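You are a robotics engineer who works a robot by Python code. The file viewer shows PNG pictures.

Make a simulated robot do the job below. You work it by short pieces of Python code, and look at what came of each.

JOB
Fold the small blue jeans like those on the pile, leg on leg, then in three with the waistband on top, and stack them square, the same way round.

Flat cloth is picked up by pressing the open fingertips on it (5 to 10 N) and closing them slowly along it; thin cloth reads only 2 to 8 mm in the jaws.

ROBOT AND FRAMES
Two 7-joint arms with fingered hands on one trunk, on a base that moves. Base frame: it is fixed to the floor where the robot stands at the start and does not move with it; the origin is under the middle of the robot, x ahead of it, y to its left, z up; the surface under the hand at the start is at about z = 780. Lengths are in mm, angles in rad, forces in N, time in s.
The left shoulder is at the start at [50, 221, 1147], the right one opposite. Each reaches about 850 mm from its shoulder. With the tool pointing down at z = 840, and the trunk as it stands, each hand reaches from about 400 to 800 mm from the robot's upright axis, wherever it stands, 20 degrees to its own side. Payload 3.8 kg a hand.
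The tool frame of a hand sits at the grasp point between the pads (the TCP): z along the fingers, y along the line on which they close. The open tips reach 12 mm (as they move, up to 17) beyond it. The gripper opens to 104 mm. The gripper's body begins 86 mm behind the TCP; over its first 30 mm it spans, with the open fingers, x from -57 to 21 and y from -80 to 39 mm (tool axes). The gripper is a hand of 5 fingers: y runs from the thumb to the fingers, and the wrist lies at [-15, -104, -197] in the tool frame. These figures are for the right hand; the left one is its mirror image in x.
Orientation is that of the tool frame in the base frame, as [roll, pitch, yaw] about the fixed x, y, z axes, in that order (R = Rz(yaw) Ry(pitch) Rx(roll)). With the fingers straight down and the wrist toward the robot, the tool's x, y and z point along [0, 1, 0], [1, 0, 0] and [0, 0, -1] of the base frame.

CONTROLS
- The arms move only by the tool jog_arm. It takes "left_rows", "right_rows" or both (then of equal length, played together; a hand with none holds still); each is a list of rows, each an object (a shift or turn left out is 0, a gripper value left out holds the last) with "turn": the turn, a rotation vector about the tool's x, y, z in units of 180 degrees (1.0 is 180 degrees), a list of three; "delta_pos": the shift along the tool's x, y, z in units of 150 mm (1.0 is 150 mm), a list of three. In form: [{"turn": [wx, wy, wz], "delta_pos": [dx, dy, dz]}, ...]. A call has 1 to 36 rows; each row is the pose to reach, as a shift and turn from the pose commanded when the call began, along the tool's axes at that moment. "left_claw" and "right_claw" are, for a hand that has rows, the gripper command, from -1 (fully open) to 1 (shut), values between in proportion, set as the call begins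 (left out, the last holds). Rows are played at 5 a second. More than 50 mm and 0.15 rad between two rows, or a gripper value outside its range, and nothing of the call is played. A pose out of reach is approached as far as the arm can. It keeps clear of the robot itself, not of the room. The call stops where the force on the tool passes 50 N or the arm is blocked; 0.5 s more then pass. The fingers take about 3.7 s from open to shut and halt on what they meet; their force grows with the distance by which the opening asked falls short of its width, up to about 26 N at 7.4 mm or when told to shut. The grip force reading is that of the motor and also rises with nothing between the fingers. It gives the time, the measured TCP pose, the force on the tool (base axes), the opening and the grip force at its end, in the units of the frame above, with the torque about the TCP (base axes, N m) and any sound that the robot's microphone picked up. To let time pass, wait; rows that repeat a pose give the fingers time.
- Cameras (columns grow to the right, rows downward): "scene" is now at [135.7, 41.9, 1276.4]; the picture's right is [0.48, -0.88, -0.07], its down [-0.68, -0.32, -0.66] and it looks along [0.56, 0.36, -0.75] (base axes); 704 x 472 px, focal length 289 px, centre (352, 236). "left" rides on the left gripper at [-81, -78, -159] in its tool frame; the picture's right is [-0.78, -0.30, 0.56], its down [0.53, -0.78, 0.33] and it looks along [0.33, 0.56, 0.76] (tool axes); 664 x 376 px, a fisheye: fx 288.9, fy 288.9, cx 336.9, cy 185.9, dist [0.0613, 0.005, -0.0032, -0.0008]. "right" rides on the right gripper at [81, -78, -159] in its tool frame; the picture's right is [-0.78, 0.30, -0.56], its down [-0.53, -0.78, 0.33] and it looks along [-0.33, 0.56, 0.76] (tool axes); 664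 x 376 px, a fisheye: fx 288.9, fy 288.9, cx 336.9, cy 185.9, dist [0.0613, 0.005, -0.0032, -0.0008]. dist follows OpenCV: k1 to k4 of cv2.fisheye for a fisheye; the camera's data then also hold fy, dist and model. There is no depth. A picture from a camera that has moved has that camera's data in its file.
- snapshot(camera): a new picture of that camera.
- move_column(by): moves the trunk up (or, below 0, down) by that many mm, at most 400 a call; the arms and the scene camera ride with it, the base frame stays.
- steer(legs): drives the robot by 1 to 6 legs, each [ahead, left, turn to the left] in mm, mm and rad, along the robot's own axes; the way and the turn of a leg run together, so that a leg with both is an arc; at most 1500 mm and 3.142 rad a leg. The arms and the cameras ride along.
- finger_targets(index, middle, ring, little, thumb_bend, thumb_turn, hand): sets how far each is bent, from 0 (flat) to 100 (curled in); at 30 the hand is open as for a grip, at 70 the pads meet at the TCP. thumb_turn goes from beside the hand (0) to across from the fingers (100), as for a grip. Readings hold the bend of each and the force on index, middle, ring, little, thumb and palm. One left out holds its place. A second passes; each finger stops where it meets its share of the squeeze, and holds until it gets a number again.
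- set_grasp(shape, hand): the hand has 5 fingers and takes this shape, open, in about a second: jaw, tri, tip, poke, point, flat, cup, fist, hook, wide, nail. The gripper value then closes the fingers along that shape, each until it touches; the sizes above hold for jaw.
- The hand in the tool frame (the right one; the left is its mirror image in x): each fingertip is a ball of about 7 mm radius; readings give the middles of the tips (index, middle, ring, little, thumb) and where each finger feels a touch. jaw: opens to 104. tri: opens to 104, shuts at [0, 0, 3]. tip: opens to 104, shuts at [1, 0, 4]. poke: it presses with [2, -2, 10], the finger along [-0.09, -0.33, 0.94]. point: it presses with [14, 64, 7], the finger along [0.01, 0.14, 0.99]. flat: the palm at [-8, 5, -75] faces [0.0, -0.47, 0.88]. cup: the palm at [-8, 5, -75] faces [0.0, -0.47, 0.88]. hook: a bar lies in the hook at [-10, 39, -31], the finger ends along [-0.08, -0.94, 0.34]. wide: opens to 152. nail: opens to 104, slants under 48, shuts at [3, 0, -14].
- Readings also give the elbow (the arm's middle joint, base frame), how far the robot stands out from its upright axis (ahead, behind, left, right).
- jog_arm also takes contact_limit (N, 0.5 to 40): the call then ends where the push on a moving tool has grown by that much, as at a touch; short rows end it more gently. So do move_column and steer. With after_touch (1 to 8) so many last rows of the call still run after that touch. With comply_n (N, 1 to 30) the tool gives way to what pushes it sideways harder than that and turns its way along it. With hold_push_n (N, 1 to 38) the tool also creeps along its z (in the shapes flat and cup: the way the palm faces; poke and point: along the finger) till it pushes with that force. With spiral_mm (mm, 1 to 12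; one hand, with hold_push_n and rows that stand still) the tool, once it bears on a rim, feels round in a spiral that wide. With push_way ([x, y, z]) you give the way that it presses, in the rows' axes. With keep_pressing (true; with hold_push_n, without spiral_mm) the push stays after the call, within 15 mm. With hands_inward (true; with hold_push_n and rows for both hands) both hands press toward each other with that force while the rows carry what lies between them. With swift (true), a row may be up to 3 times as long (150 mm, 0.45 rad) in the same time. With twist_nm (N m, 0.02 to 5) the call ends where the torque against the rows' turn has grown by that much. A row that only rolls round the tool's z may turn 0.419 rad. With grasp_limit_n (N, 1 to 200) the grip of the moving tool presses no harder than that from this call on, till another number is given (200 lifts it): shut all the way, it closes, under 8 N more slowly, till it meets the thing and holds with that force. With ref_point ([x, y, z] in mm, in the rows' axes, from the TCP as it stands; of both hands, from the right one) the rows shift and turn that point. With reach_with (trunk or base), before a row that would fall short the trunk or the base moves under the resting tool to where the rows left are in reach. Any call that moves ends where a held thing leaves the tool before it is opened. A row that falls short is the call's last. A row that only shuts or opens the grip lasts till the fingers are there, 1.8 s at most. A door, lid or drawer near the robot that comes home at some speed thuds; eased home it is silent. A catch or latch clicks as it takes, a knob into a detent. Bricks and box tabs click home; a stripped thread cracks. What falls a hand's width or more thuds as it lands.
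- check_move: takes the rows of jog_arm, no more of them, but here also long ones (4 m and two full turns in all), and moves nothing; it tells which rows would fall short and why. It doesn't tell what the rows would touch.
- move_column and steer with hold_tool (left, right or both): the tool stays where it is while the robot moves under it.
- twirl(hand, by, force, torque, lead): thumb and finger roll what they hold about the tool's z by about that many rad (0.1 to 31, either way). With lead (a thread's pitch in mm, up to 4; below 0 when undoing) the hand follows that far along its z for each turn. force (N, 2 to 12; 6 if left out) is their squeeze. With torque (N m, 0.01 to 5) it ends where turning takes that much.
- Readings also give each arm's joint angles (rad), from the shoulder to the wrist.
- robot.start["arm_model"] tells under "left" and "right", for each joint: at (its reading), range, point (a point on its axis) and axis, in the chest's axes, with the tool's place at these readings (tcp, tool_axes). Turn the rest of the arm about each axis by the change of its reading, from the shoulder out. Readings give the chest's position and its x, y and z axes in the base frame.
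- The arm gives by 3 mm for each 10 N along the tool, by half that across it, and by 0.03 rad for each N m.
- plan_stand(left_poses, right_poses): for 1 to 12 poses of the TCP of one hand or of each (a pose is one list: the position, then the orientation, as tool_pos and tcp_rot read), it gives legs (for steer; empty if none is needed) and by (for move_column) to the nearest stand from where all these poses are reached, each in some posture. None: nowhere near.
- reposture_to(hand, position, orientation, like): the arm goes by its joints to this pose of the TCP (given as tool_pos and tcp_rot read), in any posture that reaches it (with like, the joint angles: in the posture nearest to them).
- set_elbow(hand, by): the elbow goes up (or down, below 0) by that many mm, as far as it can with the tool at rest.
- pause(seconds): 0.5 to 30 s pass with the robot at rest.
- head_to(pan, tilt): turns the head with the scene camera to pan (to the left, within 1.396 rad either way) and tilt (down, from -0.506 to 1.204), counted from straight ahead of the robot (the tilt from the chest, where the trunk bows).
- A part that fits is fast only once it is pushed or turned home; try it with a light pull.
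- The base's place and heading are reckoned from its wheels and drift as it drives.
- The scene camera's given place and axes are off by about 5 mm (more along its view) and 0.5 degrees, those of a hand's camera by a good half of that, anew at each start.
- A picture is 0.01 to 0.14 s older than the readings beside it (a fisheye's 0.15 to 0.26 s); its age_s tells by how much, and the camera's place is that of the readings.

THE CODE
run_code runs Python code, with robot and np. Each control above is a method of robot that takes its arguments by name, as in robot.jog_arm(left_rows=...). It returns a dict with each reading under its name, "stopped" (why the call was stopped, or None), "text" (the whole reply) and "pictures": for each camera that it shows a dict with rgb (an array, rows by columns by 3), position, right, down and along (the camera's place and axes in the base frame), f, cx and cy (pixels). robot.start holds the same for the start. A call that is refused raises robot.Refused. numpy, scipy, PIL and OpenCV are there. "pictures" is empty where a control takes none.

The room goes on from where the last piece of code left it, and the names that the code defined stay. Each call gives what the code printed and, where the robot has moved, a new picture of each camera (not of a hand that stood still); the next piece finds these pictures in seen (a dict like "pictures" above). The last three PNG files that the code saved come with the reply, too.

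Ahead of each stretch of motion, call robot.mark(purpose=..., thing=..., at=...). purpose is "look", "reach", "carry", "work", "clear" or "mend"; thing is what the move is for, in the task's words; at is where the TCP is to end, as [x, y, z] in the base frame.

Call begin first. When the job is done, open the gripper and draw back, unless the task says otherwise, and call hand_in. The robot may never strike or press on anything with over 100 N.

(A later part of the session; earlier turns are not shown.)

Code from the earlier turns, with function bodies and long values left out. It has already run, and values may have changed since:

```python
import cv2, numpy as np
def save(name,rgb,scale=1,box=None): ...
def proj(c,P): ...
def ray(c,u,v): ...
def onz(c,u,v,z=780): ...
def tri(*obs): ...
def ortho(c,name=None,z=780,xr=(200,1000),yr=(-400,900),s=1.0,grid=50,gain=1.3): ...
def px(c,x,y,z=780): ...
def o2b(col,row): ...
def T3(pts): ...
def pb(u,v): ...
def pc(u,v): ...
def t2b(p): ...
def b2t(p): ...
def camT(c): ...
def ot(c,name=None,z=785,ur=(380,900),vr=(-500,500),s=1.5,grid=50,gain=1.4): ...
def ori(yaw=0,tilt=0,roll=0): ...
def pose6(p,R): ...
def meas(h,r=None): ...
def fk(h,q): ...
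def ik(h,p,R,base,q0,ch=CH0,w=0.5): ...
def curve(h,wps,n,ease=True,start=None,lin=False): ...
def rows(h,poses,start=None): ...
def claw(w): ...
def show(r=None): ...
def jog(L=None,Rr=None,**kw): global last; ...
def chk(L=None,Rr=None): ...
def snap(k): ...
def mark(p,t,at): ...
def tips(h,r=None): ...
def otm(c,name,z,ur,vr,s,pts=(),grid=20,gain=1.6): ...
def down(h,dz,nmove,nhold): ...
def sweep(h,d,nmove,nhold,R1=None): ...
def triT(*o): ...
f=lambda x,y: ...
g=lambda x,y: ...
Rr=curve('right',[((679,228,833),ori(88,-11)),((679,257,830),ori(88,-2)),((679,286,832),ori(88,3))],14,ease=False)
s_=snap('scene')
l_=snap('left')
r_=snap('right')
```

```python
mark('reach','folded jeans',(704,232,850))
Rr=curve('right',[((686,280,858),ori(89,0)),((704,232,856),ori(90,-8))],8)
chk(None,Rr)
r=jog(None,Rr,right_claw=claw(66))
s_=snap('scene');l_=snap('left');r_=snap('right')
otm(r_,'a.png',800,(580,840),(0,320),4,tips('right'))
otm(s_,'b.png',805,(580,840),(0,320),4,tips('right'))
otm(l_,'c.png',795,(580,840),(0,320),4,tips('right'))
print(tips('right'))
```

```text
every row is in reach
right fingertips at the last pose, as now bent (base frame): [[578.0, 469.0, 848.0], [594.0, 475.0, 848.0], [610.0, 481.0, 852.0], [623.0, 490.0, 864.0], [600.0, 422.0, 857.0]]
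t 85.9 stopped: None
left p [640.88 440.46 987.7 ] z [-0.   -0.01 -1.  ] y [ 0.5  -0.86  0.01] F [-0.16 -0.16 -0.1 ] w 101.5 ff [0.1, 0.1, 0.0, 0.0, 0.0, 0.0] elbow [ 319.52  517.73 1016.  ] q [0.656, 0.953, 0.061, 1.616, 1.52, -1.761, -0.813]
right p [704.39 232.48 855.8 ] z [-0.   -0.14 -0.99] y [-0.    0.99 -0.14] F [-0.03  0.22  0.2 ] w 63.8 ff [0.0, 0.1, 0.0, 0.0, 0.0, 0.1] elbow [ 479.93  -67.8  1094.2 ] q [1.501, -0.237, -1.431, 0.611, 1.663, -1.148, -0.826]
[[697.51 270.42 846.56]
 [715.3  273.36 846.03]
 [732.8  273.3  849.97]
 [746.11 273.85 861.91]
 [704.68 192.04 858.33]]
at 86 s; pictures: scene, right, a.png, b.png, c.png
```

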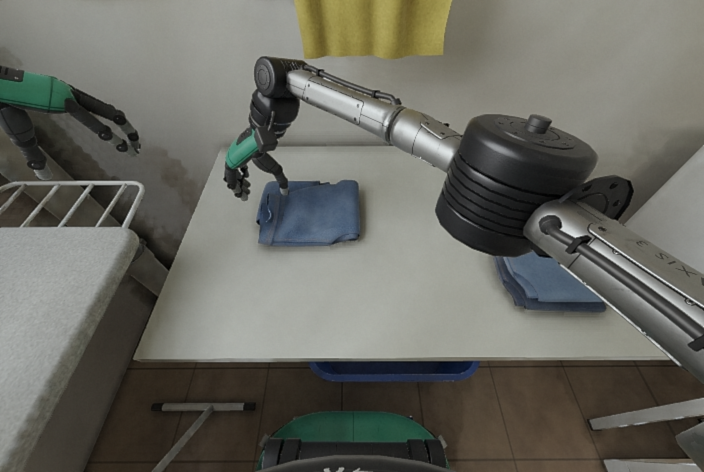

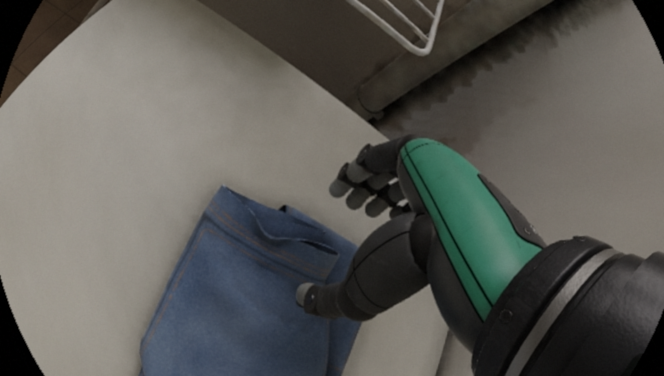

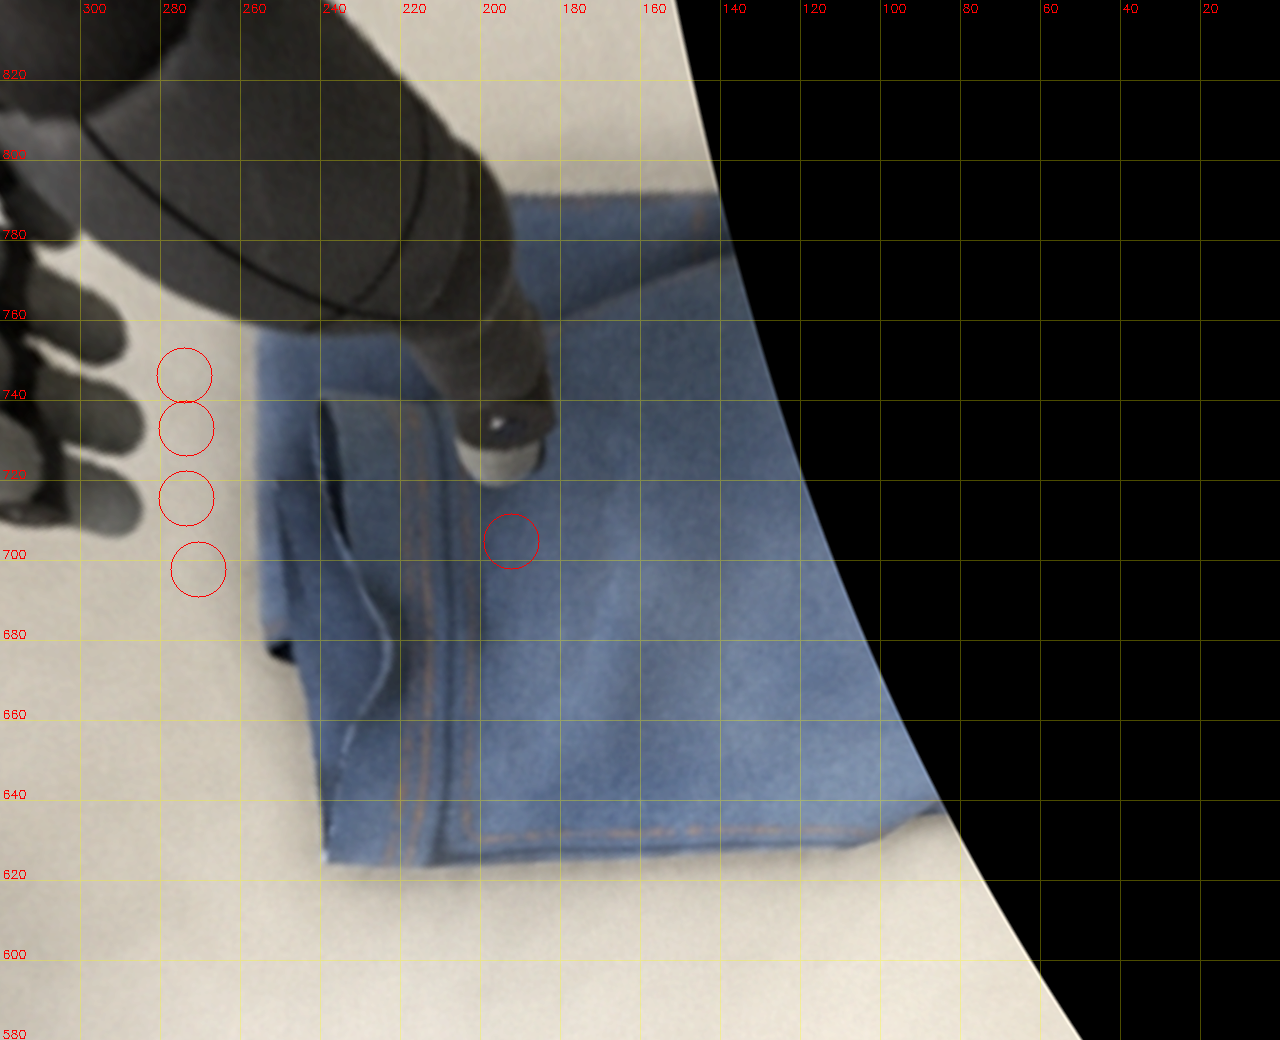

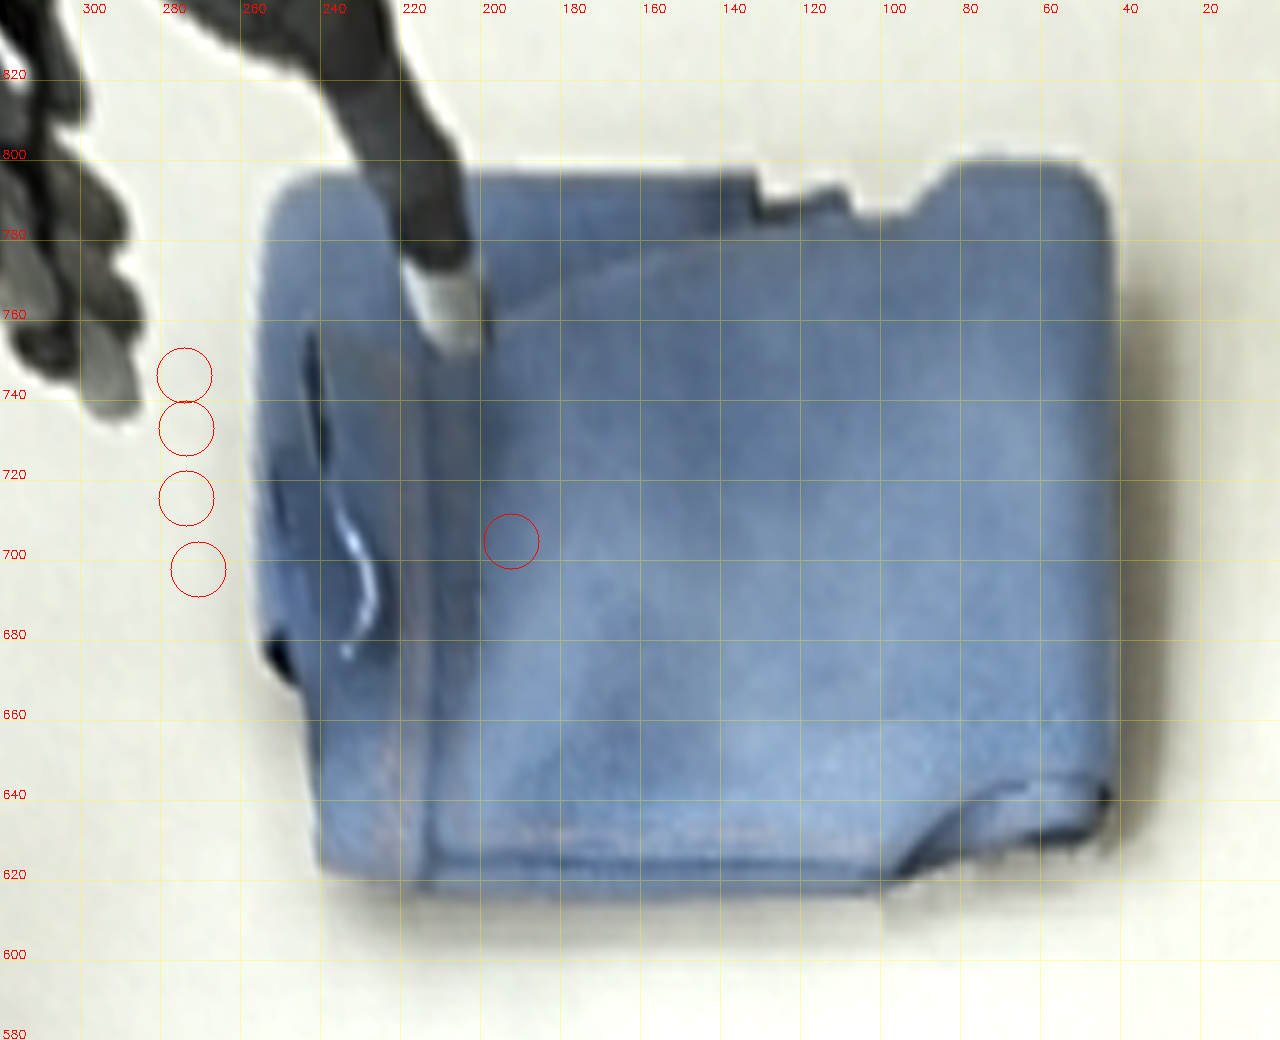

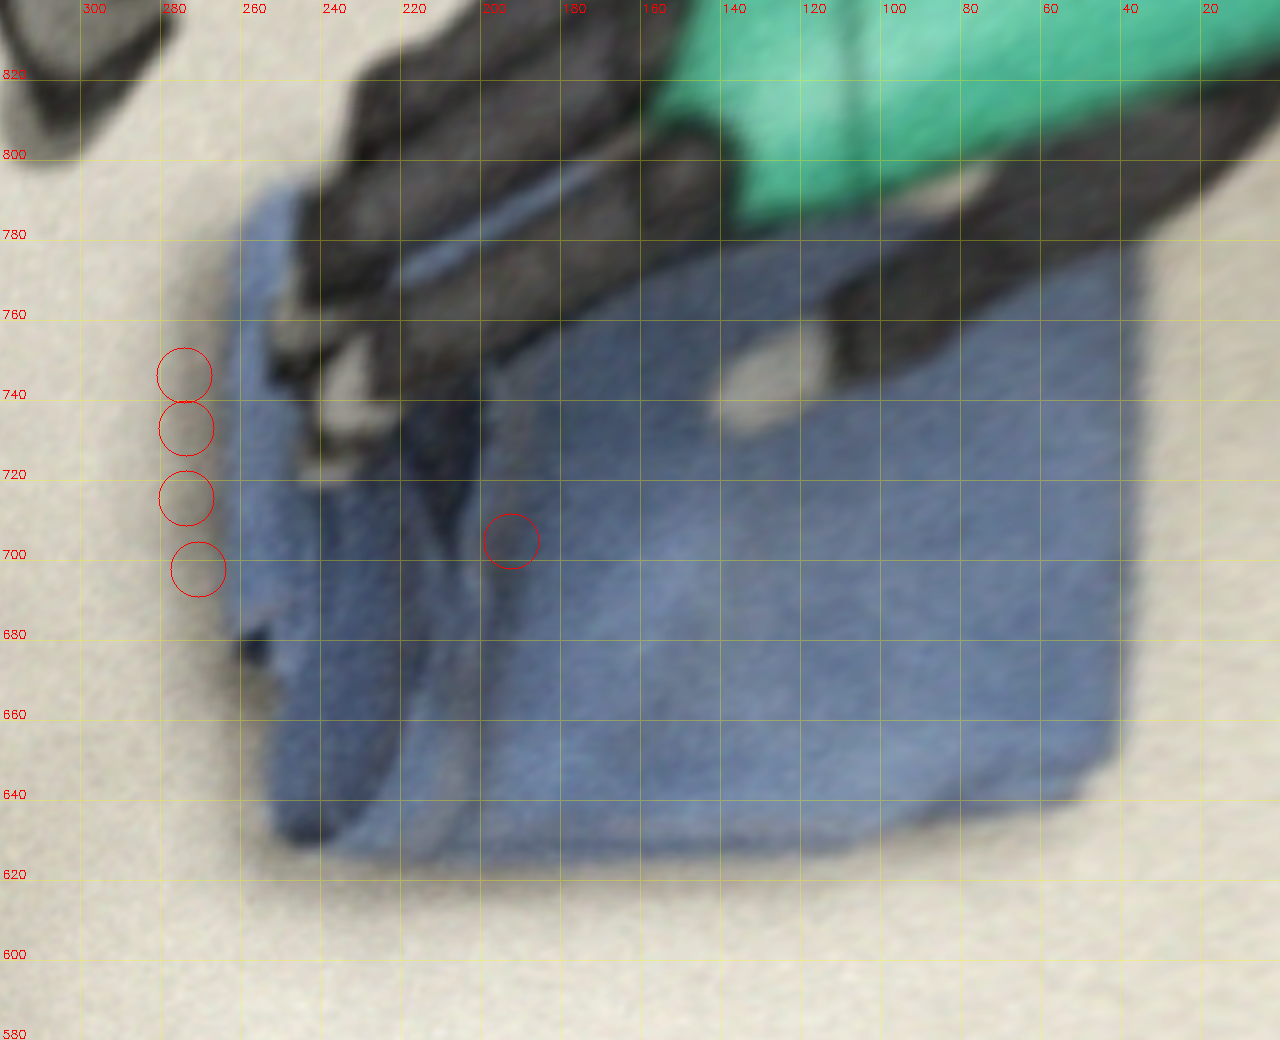

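```python
mark('reach','folded jeans',(705,232,797))
r=jog(None,sweep('right',(1,2,-36),4,9,ori(90,-8)),hold_push_n=7)
print(b2t(r['right_torque']));print(tips('right'))
save('a.png',snap('right')['rgb'],4,(180,110,480,376));save('b.png',snap('scene')['rgb'],7,(200,130,400,270))
```

```text
t 88.7 stopped: None
left p [640.63 440.65 987.8 ] z [-0.   -0.01 -1.  ] y [ 0.5  -0.86  0.01] F [-0.19 -0.25 -0.1 ] w 101.5 ff [0.0, 0.0, 0.0, 0.0, 0.1, 0.0] elbow [ 319.52  517.73 1016.  ] q [0.654, 0.953, 0.061, 1.616, 1.52, -1.761, -0.813]
right p [704.13 230.78 796.1 ] z [-0.   -0.14 -0.99] y [ 0.    0.99 -0.14] F [0.29 1.17 5.4 ] w 66.7 ff [0.0, 0.0, 0.0, 0.1, 0.0, 0.1] elbow [ 464.21  -42.36 1071.  ] q [1.403, -0.33, -1.421, 0.412, 1.635, -1.084, -0.956]
[-0.24 -0.02  0.03]
[[697.6  268.75 786.73]
 [715.41 271.53 786.22]
 [732.91 271.32 790.18]
 [746.21 271.79 802.13]
 [704.75 190.38 799.05]]
at 89 s; pictures: scene, right, a.png, b.png
```

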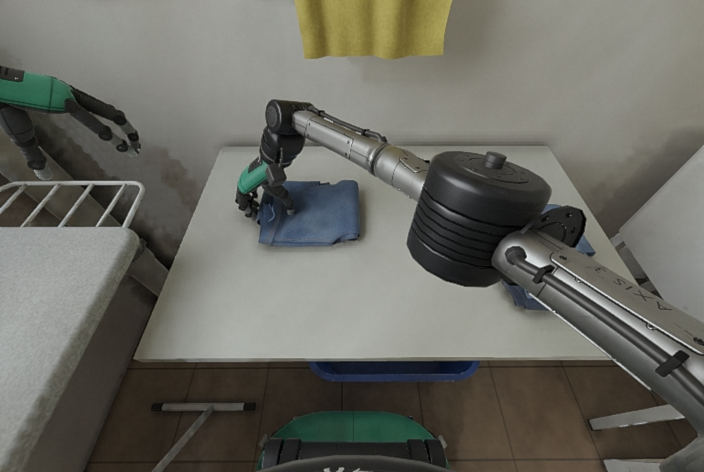

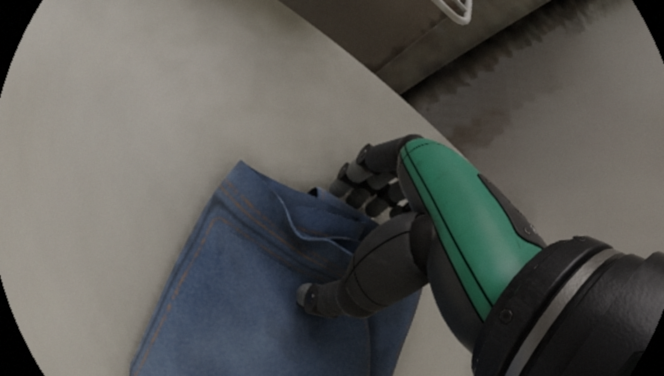

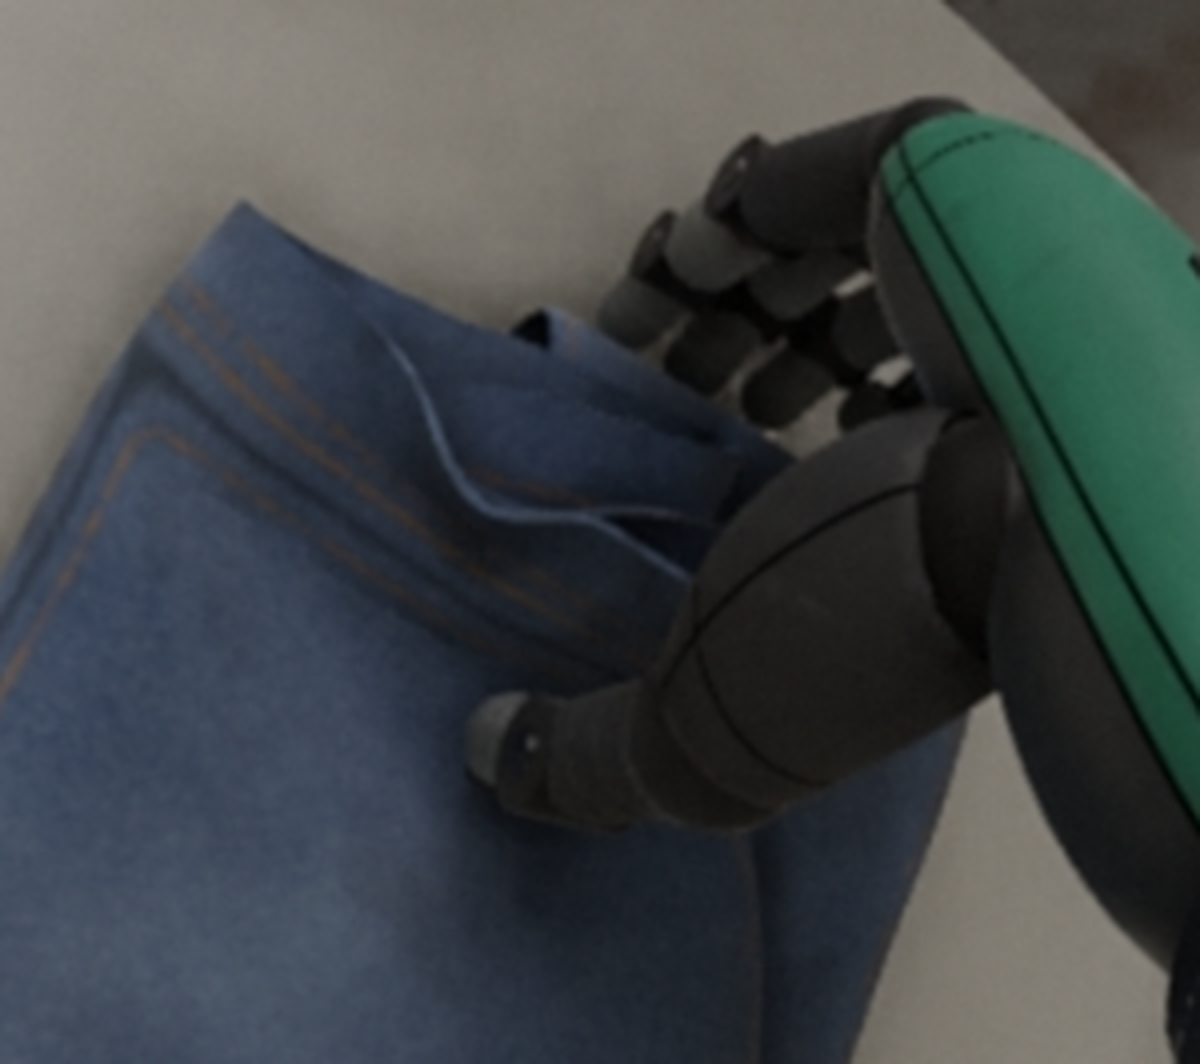

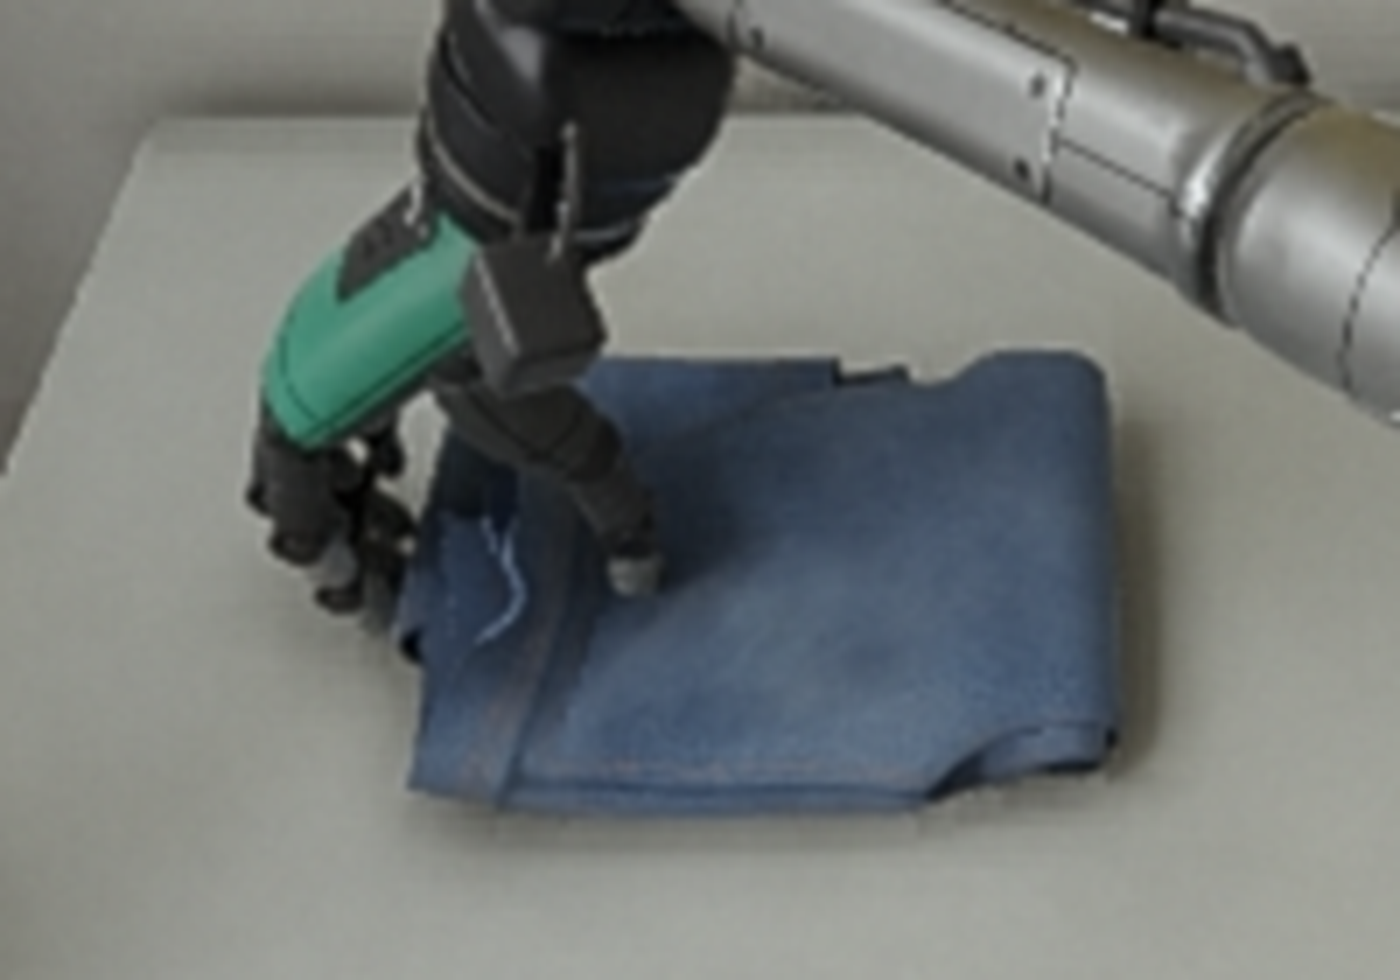

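```python
mark('work','grip the folded jeans at the waistband end',(704,204,798))
p,R=meas('right')
Rr=[(p+np.array([0,-27,0])*min(1,(i+1)/11),ori(90,-8.5-4*min(1,(i+1)/6))) for i in range(16)]
chk(None,Rr)
r=jog(None,Rr,right_claw=1,hold_push_n=7)
print(b2t(r['right_torque']));print(tips('right'))
save('a.png',snap('right')['rgb'],4,(180,110,480,376));save('b.png',snap('scene')['rgb'],7,(200,130,400,270));save('c.png',snap('left')['rgb'],6,(300,10,500,190))
```

```text
every row is in reach
right fingertips at the last pose, as now bent (base frame): [[584.0, 455.0, 781.0], [600.0, 460.0, 781.0], [615.0, 467.0, 785.0], [628.0, 473.0, 797.0], [616.0, 382.0, 799.0]]
t 92.4 stopped: None
left p [640.06 440.53 988.3 ] z [ 0.   -0.01 -1.  ] y [ 0.5  -0.86  0.01] F [-0.1  -0.28 -0.2 ] w 101.5 ff [0.1, 0.1, 0.0, 0.1, 0.0, 0.0] elbow [ 319.52  517.73 1016.  ] q [0.656, 0.953, 0.061, 1.616, 1.52, -1.761, -0.813]
right p [704.35 204.18 797.8 ] z [-0.   -0.21 -0.98] y [-0.    0.98 -0.21] F [-0.38 -0.19  8.5 ] w 0.0 ff [0.0, 0.1, 0.1, 0.0, 0.1, 0.1] elbow [ 473.57  -64.47 1070.2 ] q [1.414, -0.248, -1.45, 0.538, 1.592, -1.134, -0.881]
[-0.22 -0.02  0.02]
[[697.93 203.79 793.72]
 [718.23 202.96 793.6 ]
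 [731.44 205.35 796.99]
 [746.6  208.99 808.81]
 [703.95 176.66 800.68]]
at 92 s; pictures: scene, right, a.png, b.png, c.png
```

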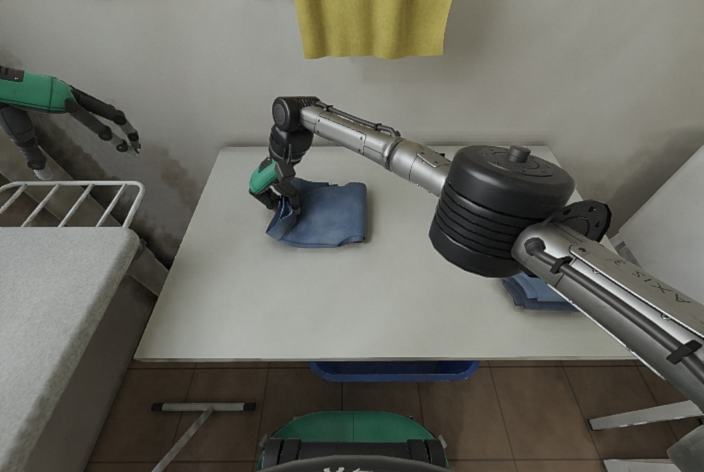

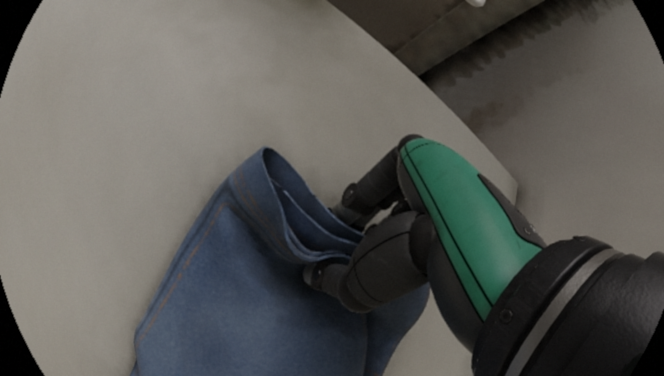

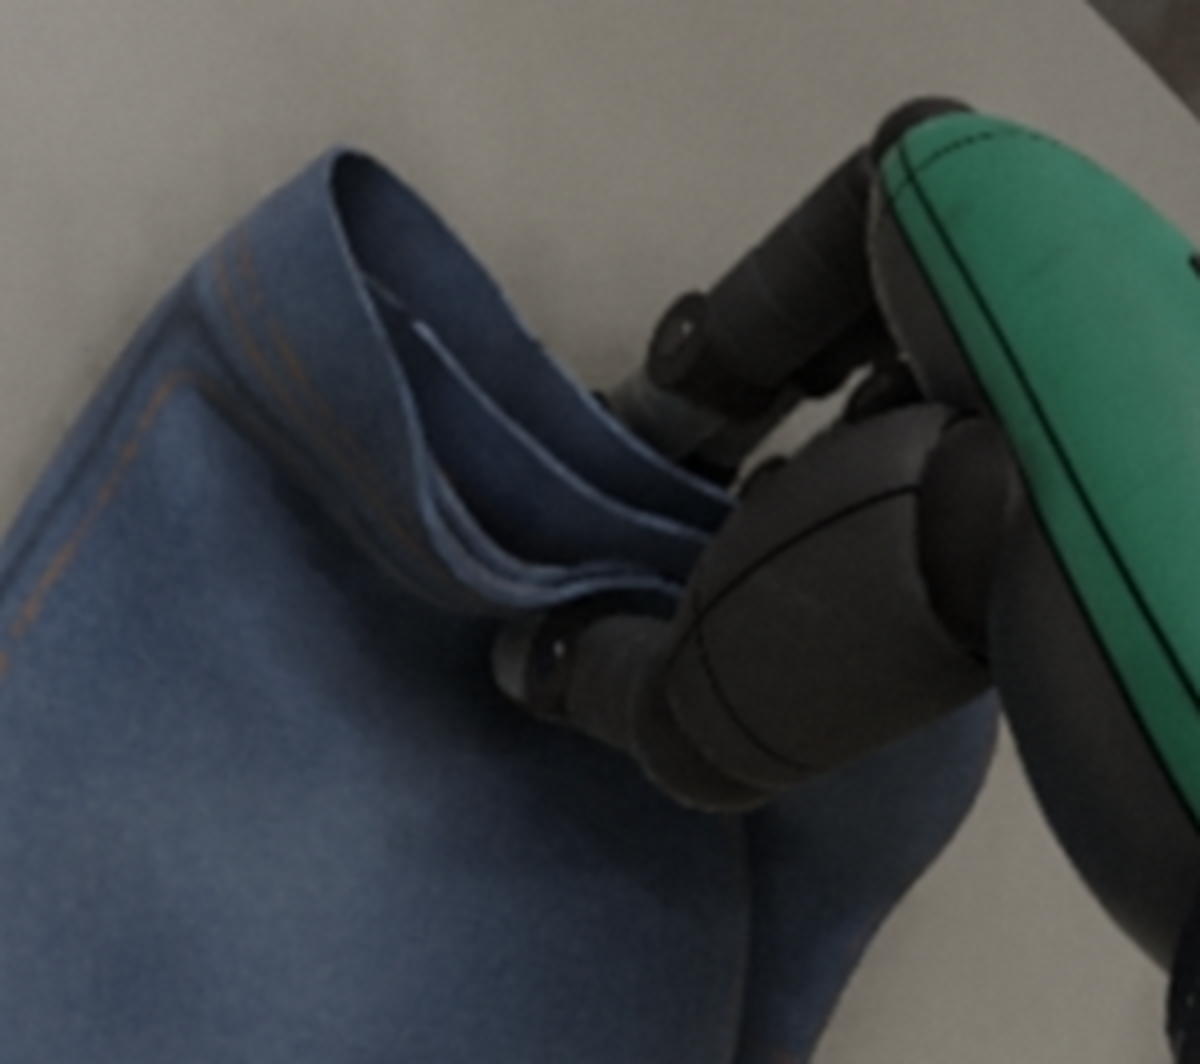

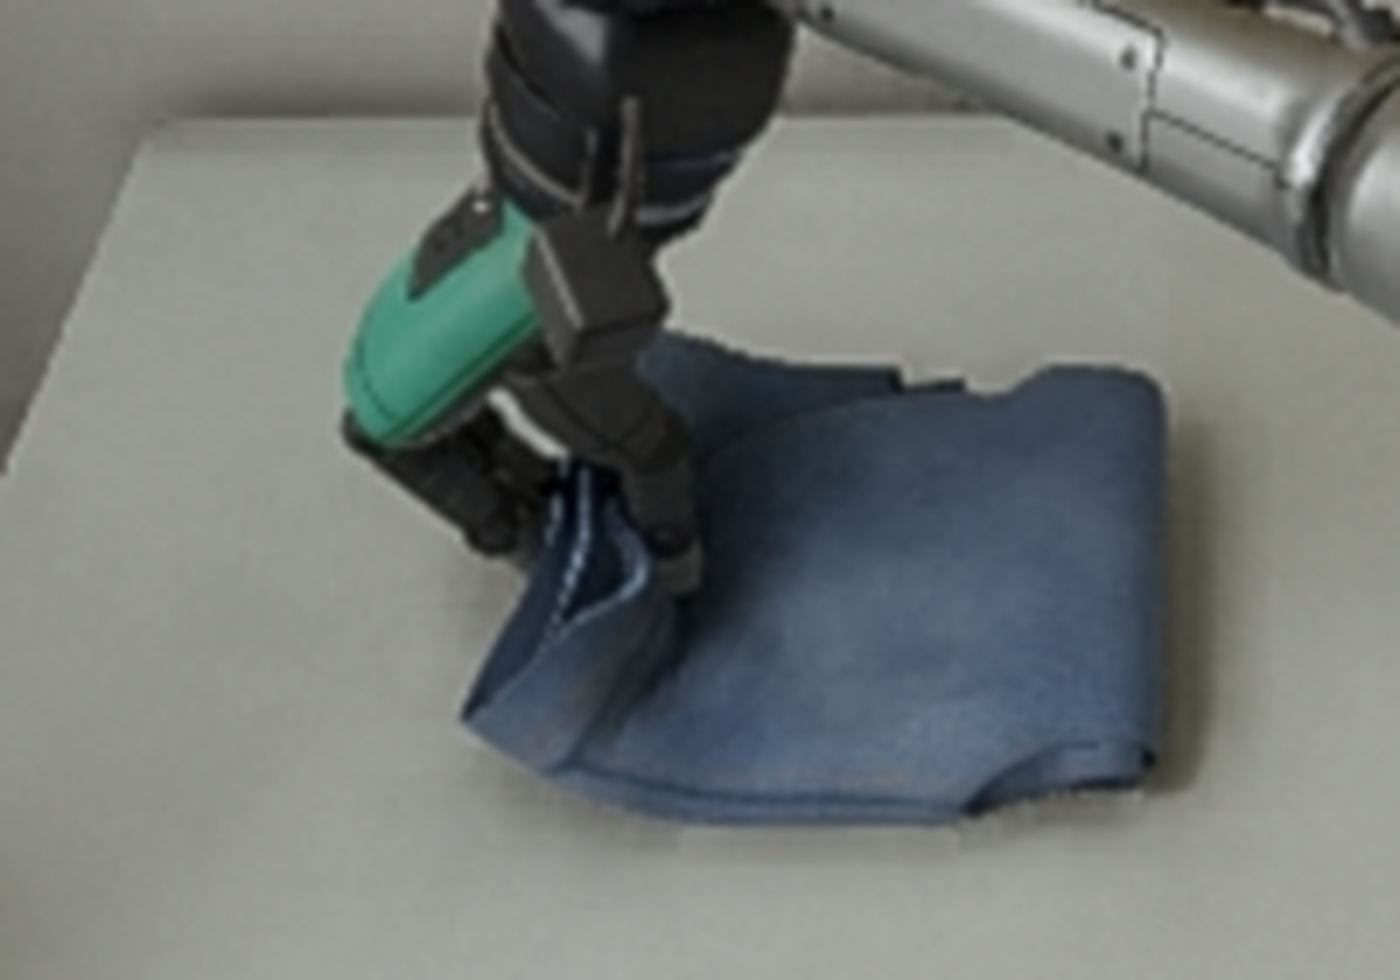

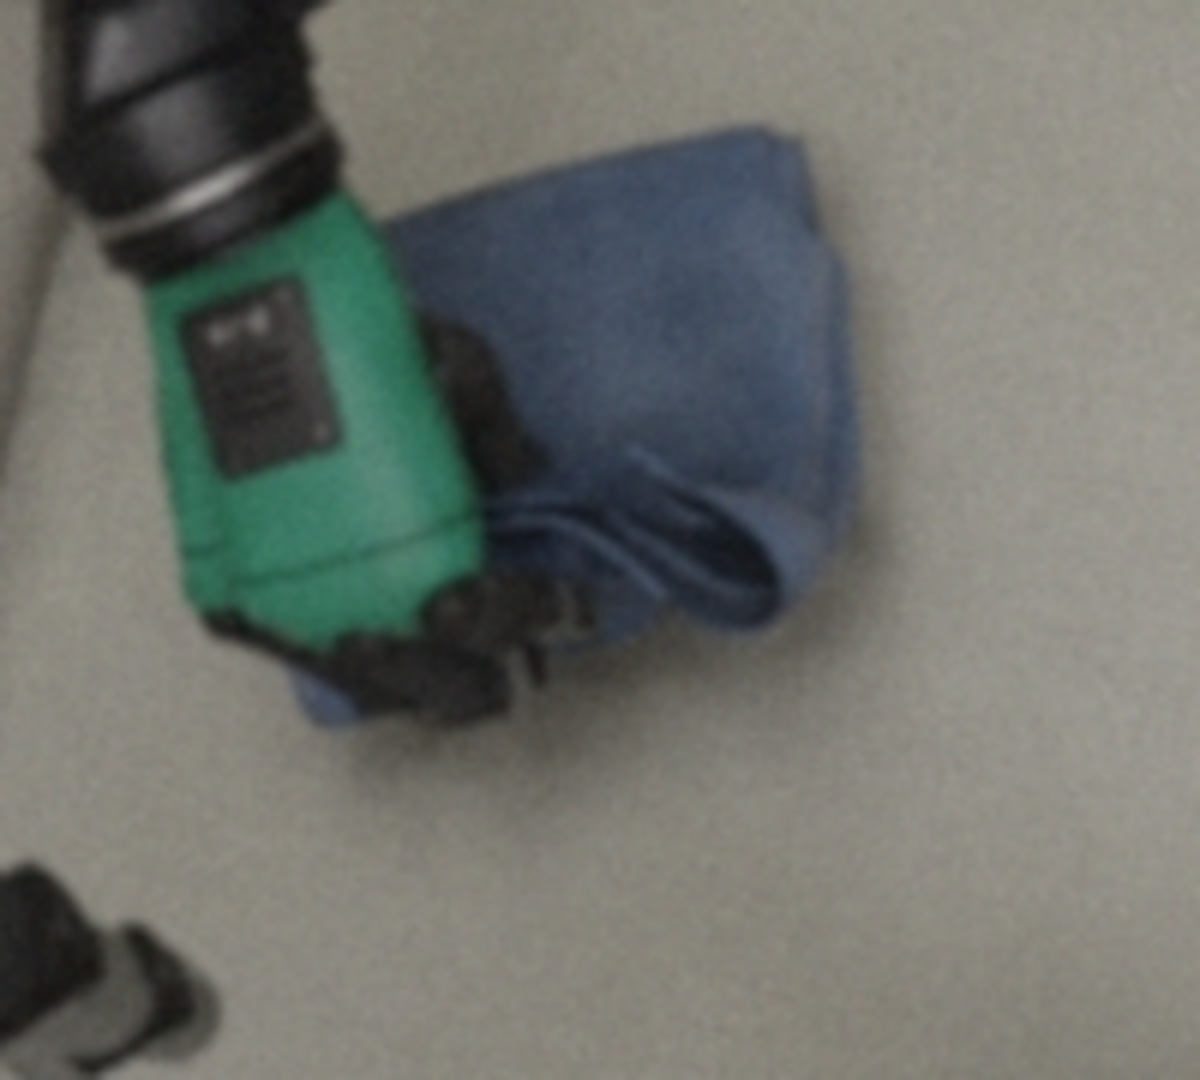

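```python
mark('carry','folded jeans',(704,150,890))
Rr=curve('right',[((704,196,835),ori(90,-16)),((704,150,890),ori(90,-18))],10)
chk(None,Rr)
r=jog(None,Rr)
save('a.png',snap('right')['rgb'],4,(180,110,480,376));save('b.png',snap('scene')['rgb'],7,(220,110,420,270));save('c.png',snap('left')['rgb'],6,(280,0,480,180))
```

```text
every row is in reach
right fingertips at the last pose, as now bent (base frame): [[612.0, 366.0, 882.0], [631.0, 372.0, 882.0], [644.0, 378.0, 885.0], [656.0, 387.0, 897.0], [627.0, 343.0, 891.0]]
t 95.0 stopped: None
left p [641.1  440.49 987.7 ] z [-0.   -0.01 -1.  ] y [ 0.5  -0.86  0.01] F [-0.41  0.03 -0.4 ] w 101.5 ff [0.1, 0.0, 0.1, 0.0, 0.0, 0.0] elbow [ 319.52  517.73 1016.  ] q [0.654, 0.953, 0.061, 1.616, 1.52, -1.761, -0.813]
right p [704.58 148.52 885.8 ] z [ 0.   -0.3  -0.95] y [ 0.    0.95 -0.3 ] F [ 0.41 -0.03 -1.5 ] w 0.0 ff [0.1, 0.0, 0.1, 0.0, 0.0, 0.0] elbow [ 497.62 -136.08 1108.  ] q [1.564, 0.002, -1.45, 0.939, 1.587, -1.309, -0.672]
at 95 s; pictures: scene, right, a.png, b.png, c.png
```

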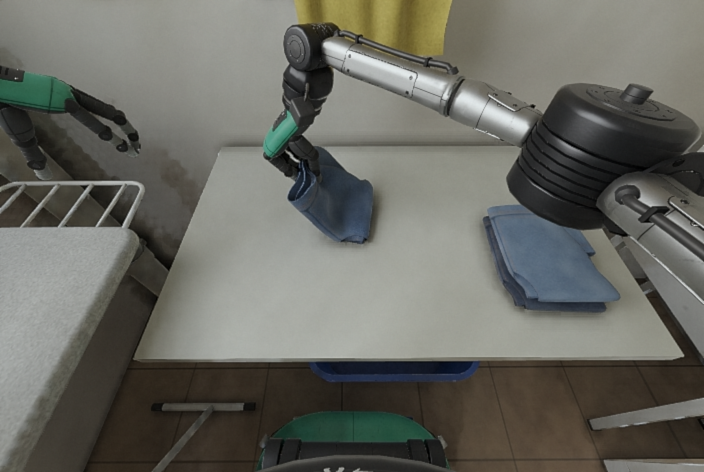

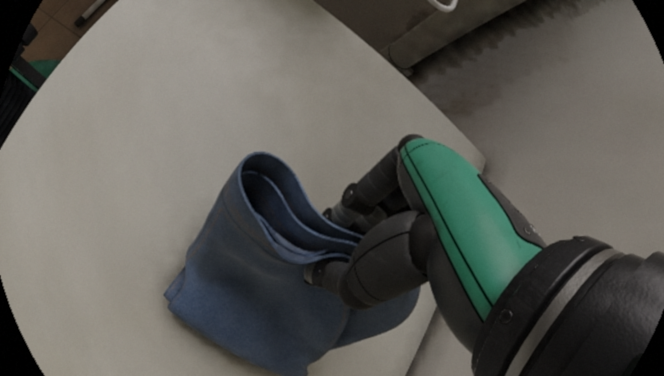

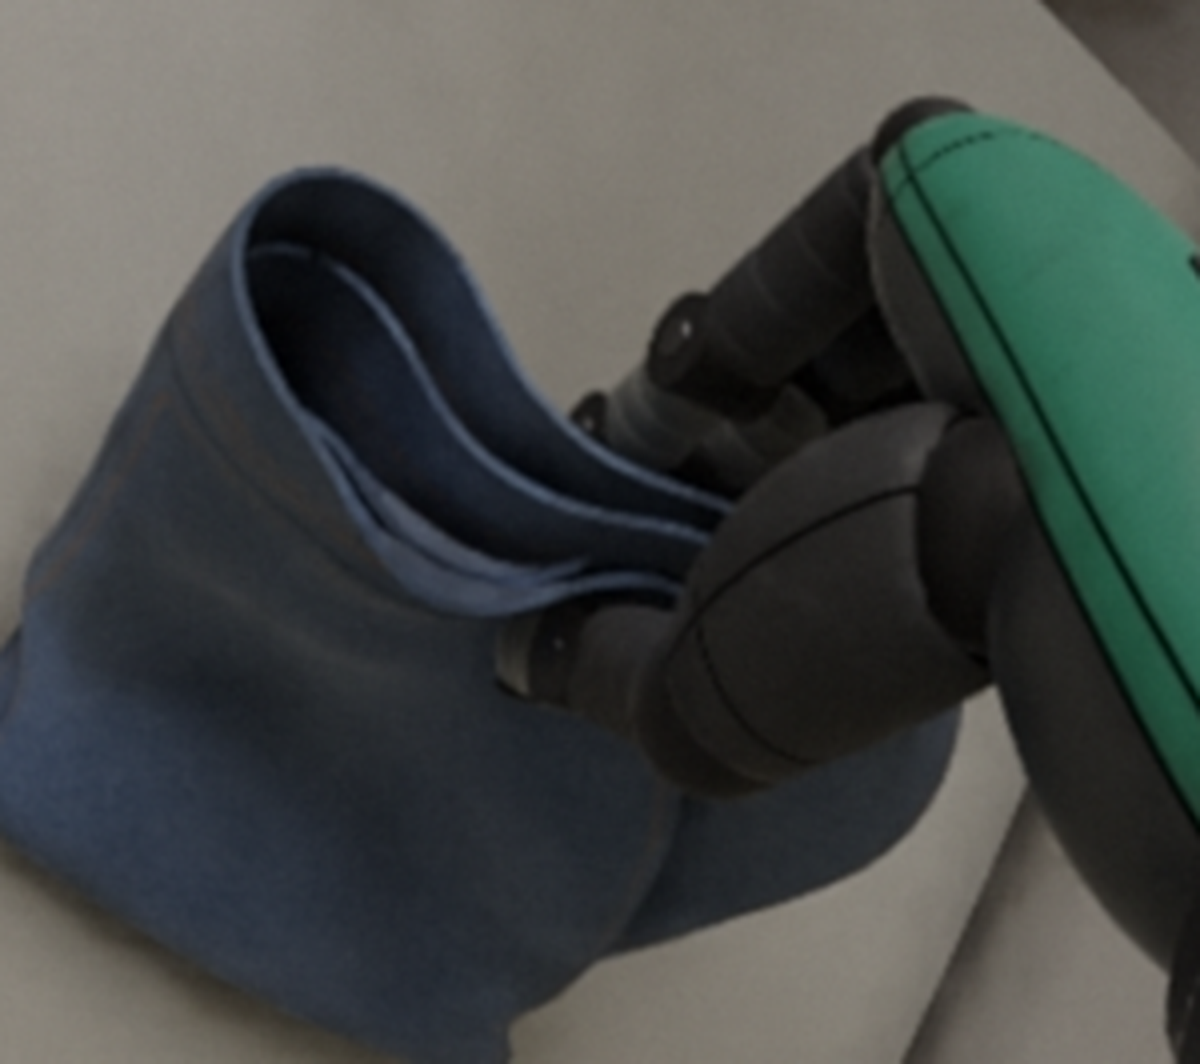

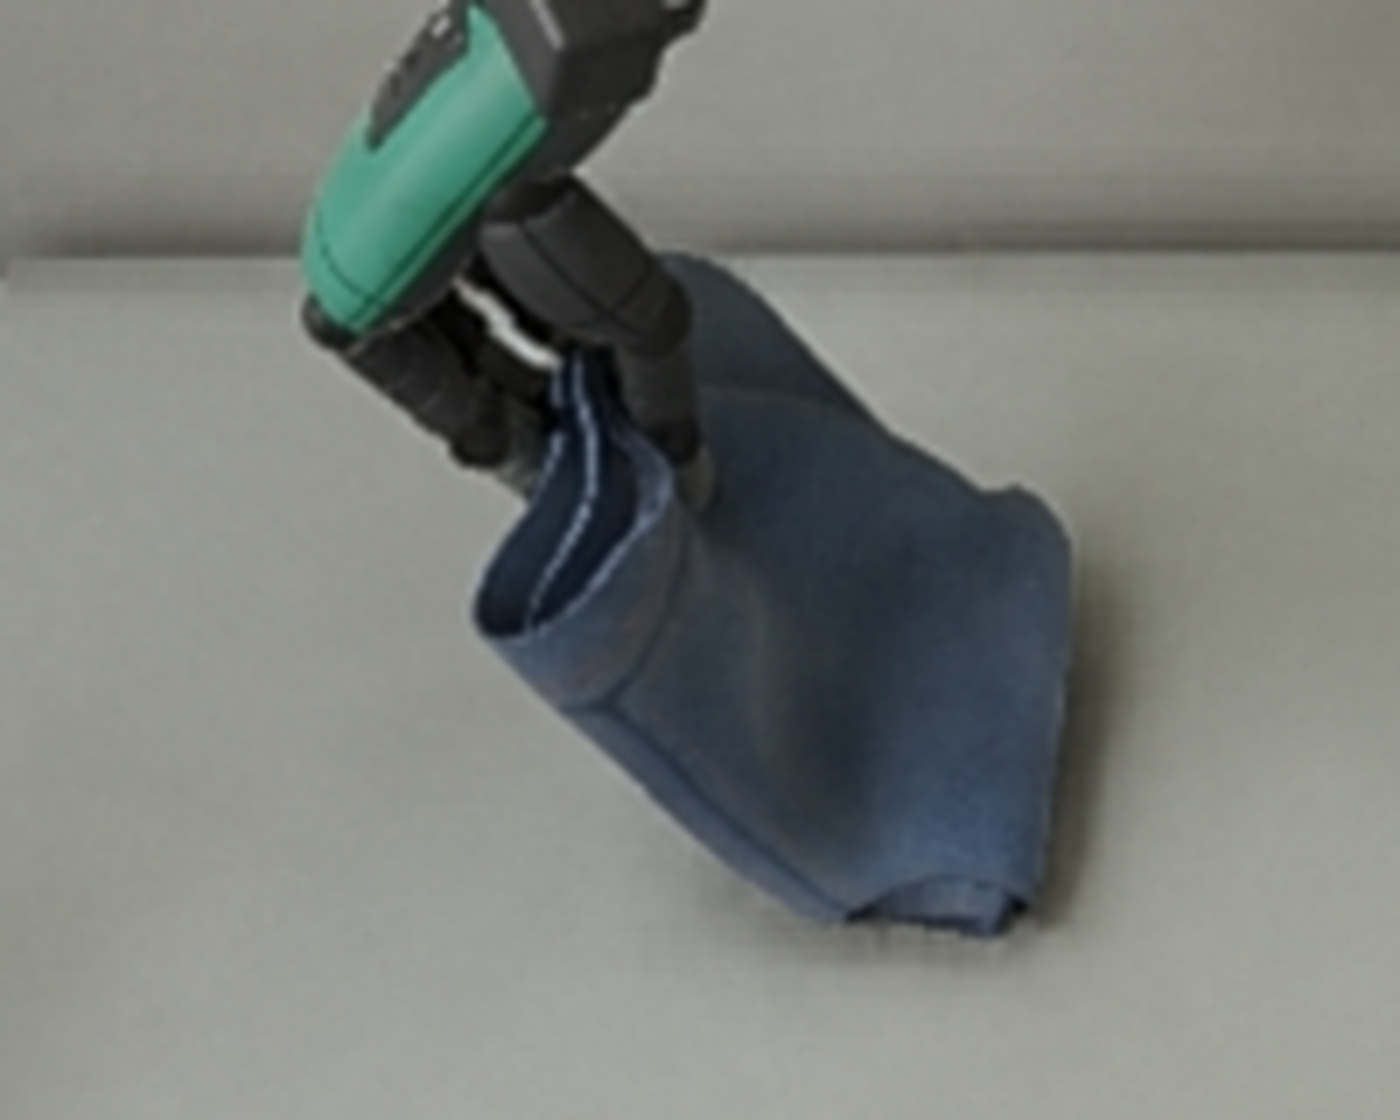

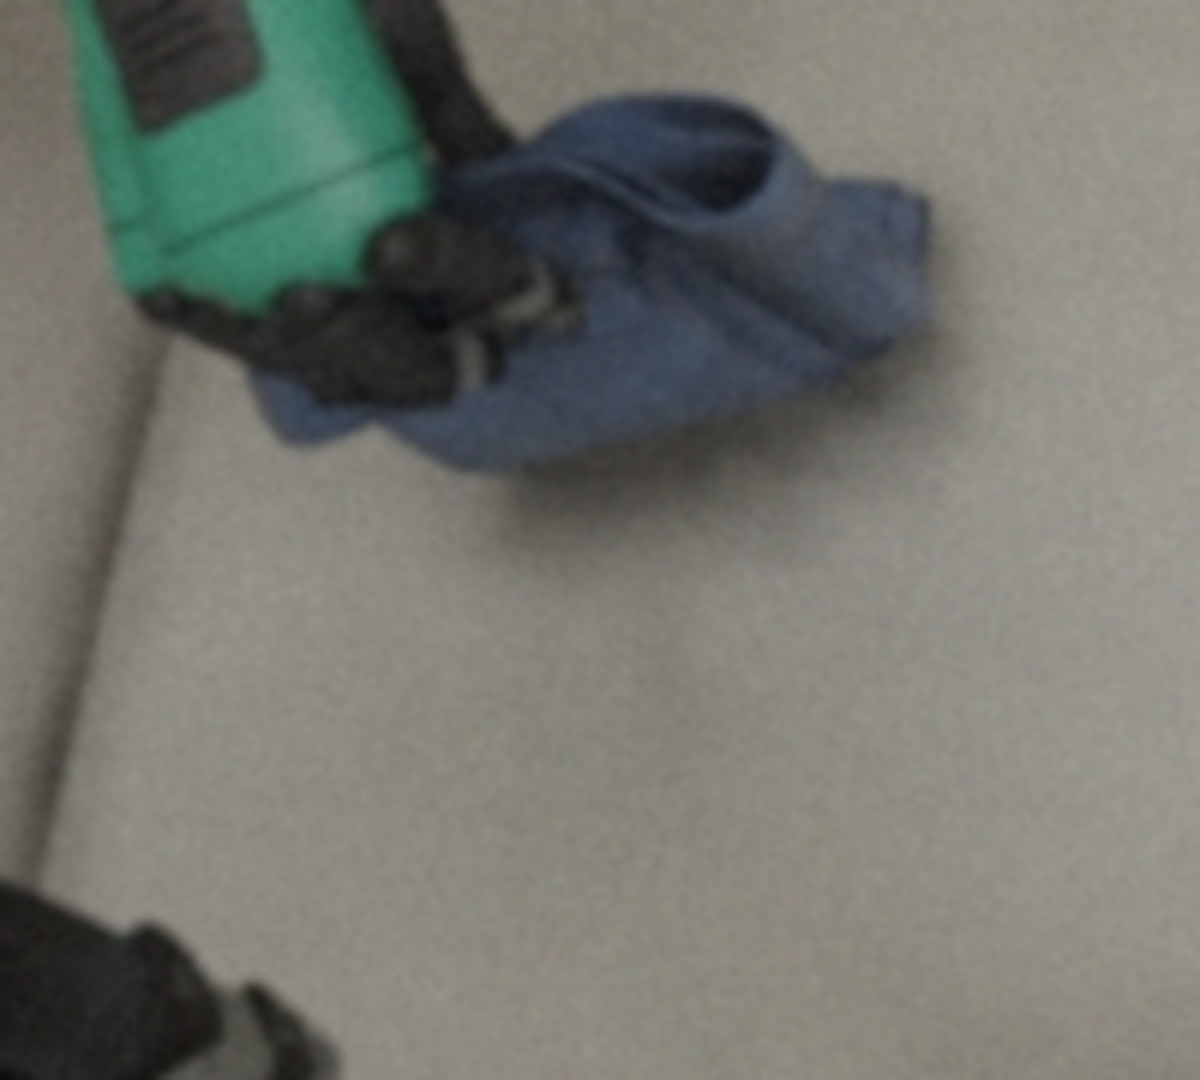

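```python
sp=snap('scene')   # pile in plain view
ot(sp,'a.png',z=818,ur=(460,780),vr=(-480,-160),s=3,grid=20)
mark('carry','folded jeans',(515,-301,1020))
Rr=curve('right',[((702,85,945),ori(90,-12)),((690,25,1000),ori(80,-6)),((610,-150,1025),ori(40,-3)),((515,-301,1020),ori(0,-3))],28)
chk(None,Rr+[((570,-301,972),ori(0,-12)),((623,-301,926),ori(0,-20)),((671,-301,845),ori(0,-30))])
```

```text
every row is in reach
right fingertips at the last pose, as now bent (base frame): [[729.0, -61.0, 842.0], [735.0, -80.0, 842.0], [742.0, -94.0, 844.0], [754.0, -105.0, 855.0], [710.0, -75.0, 855.0]]
at 95 s; pictures: scene, a.png
```

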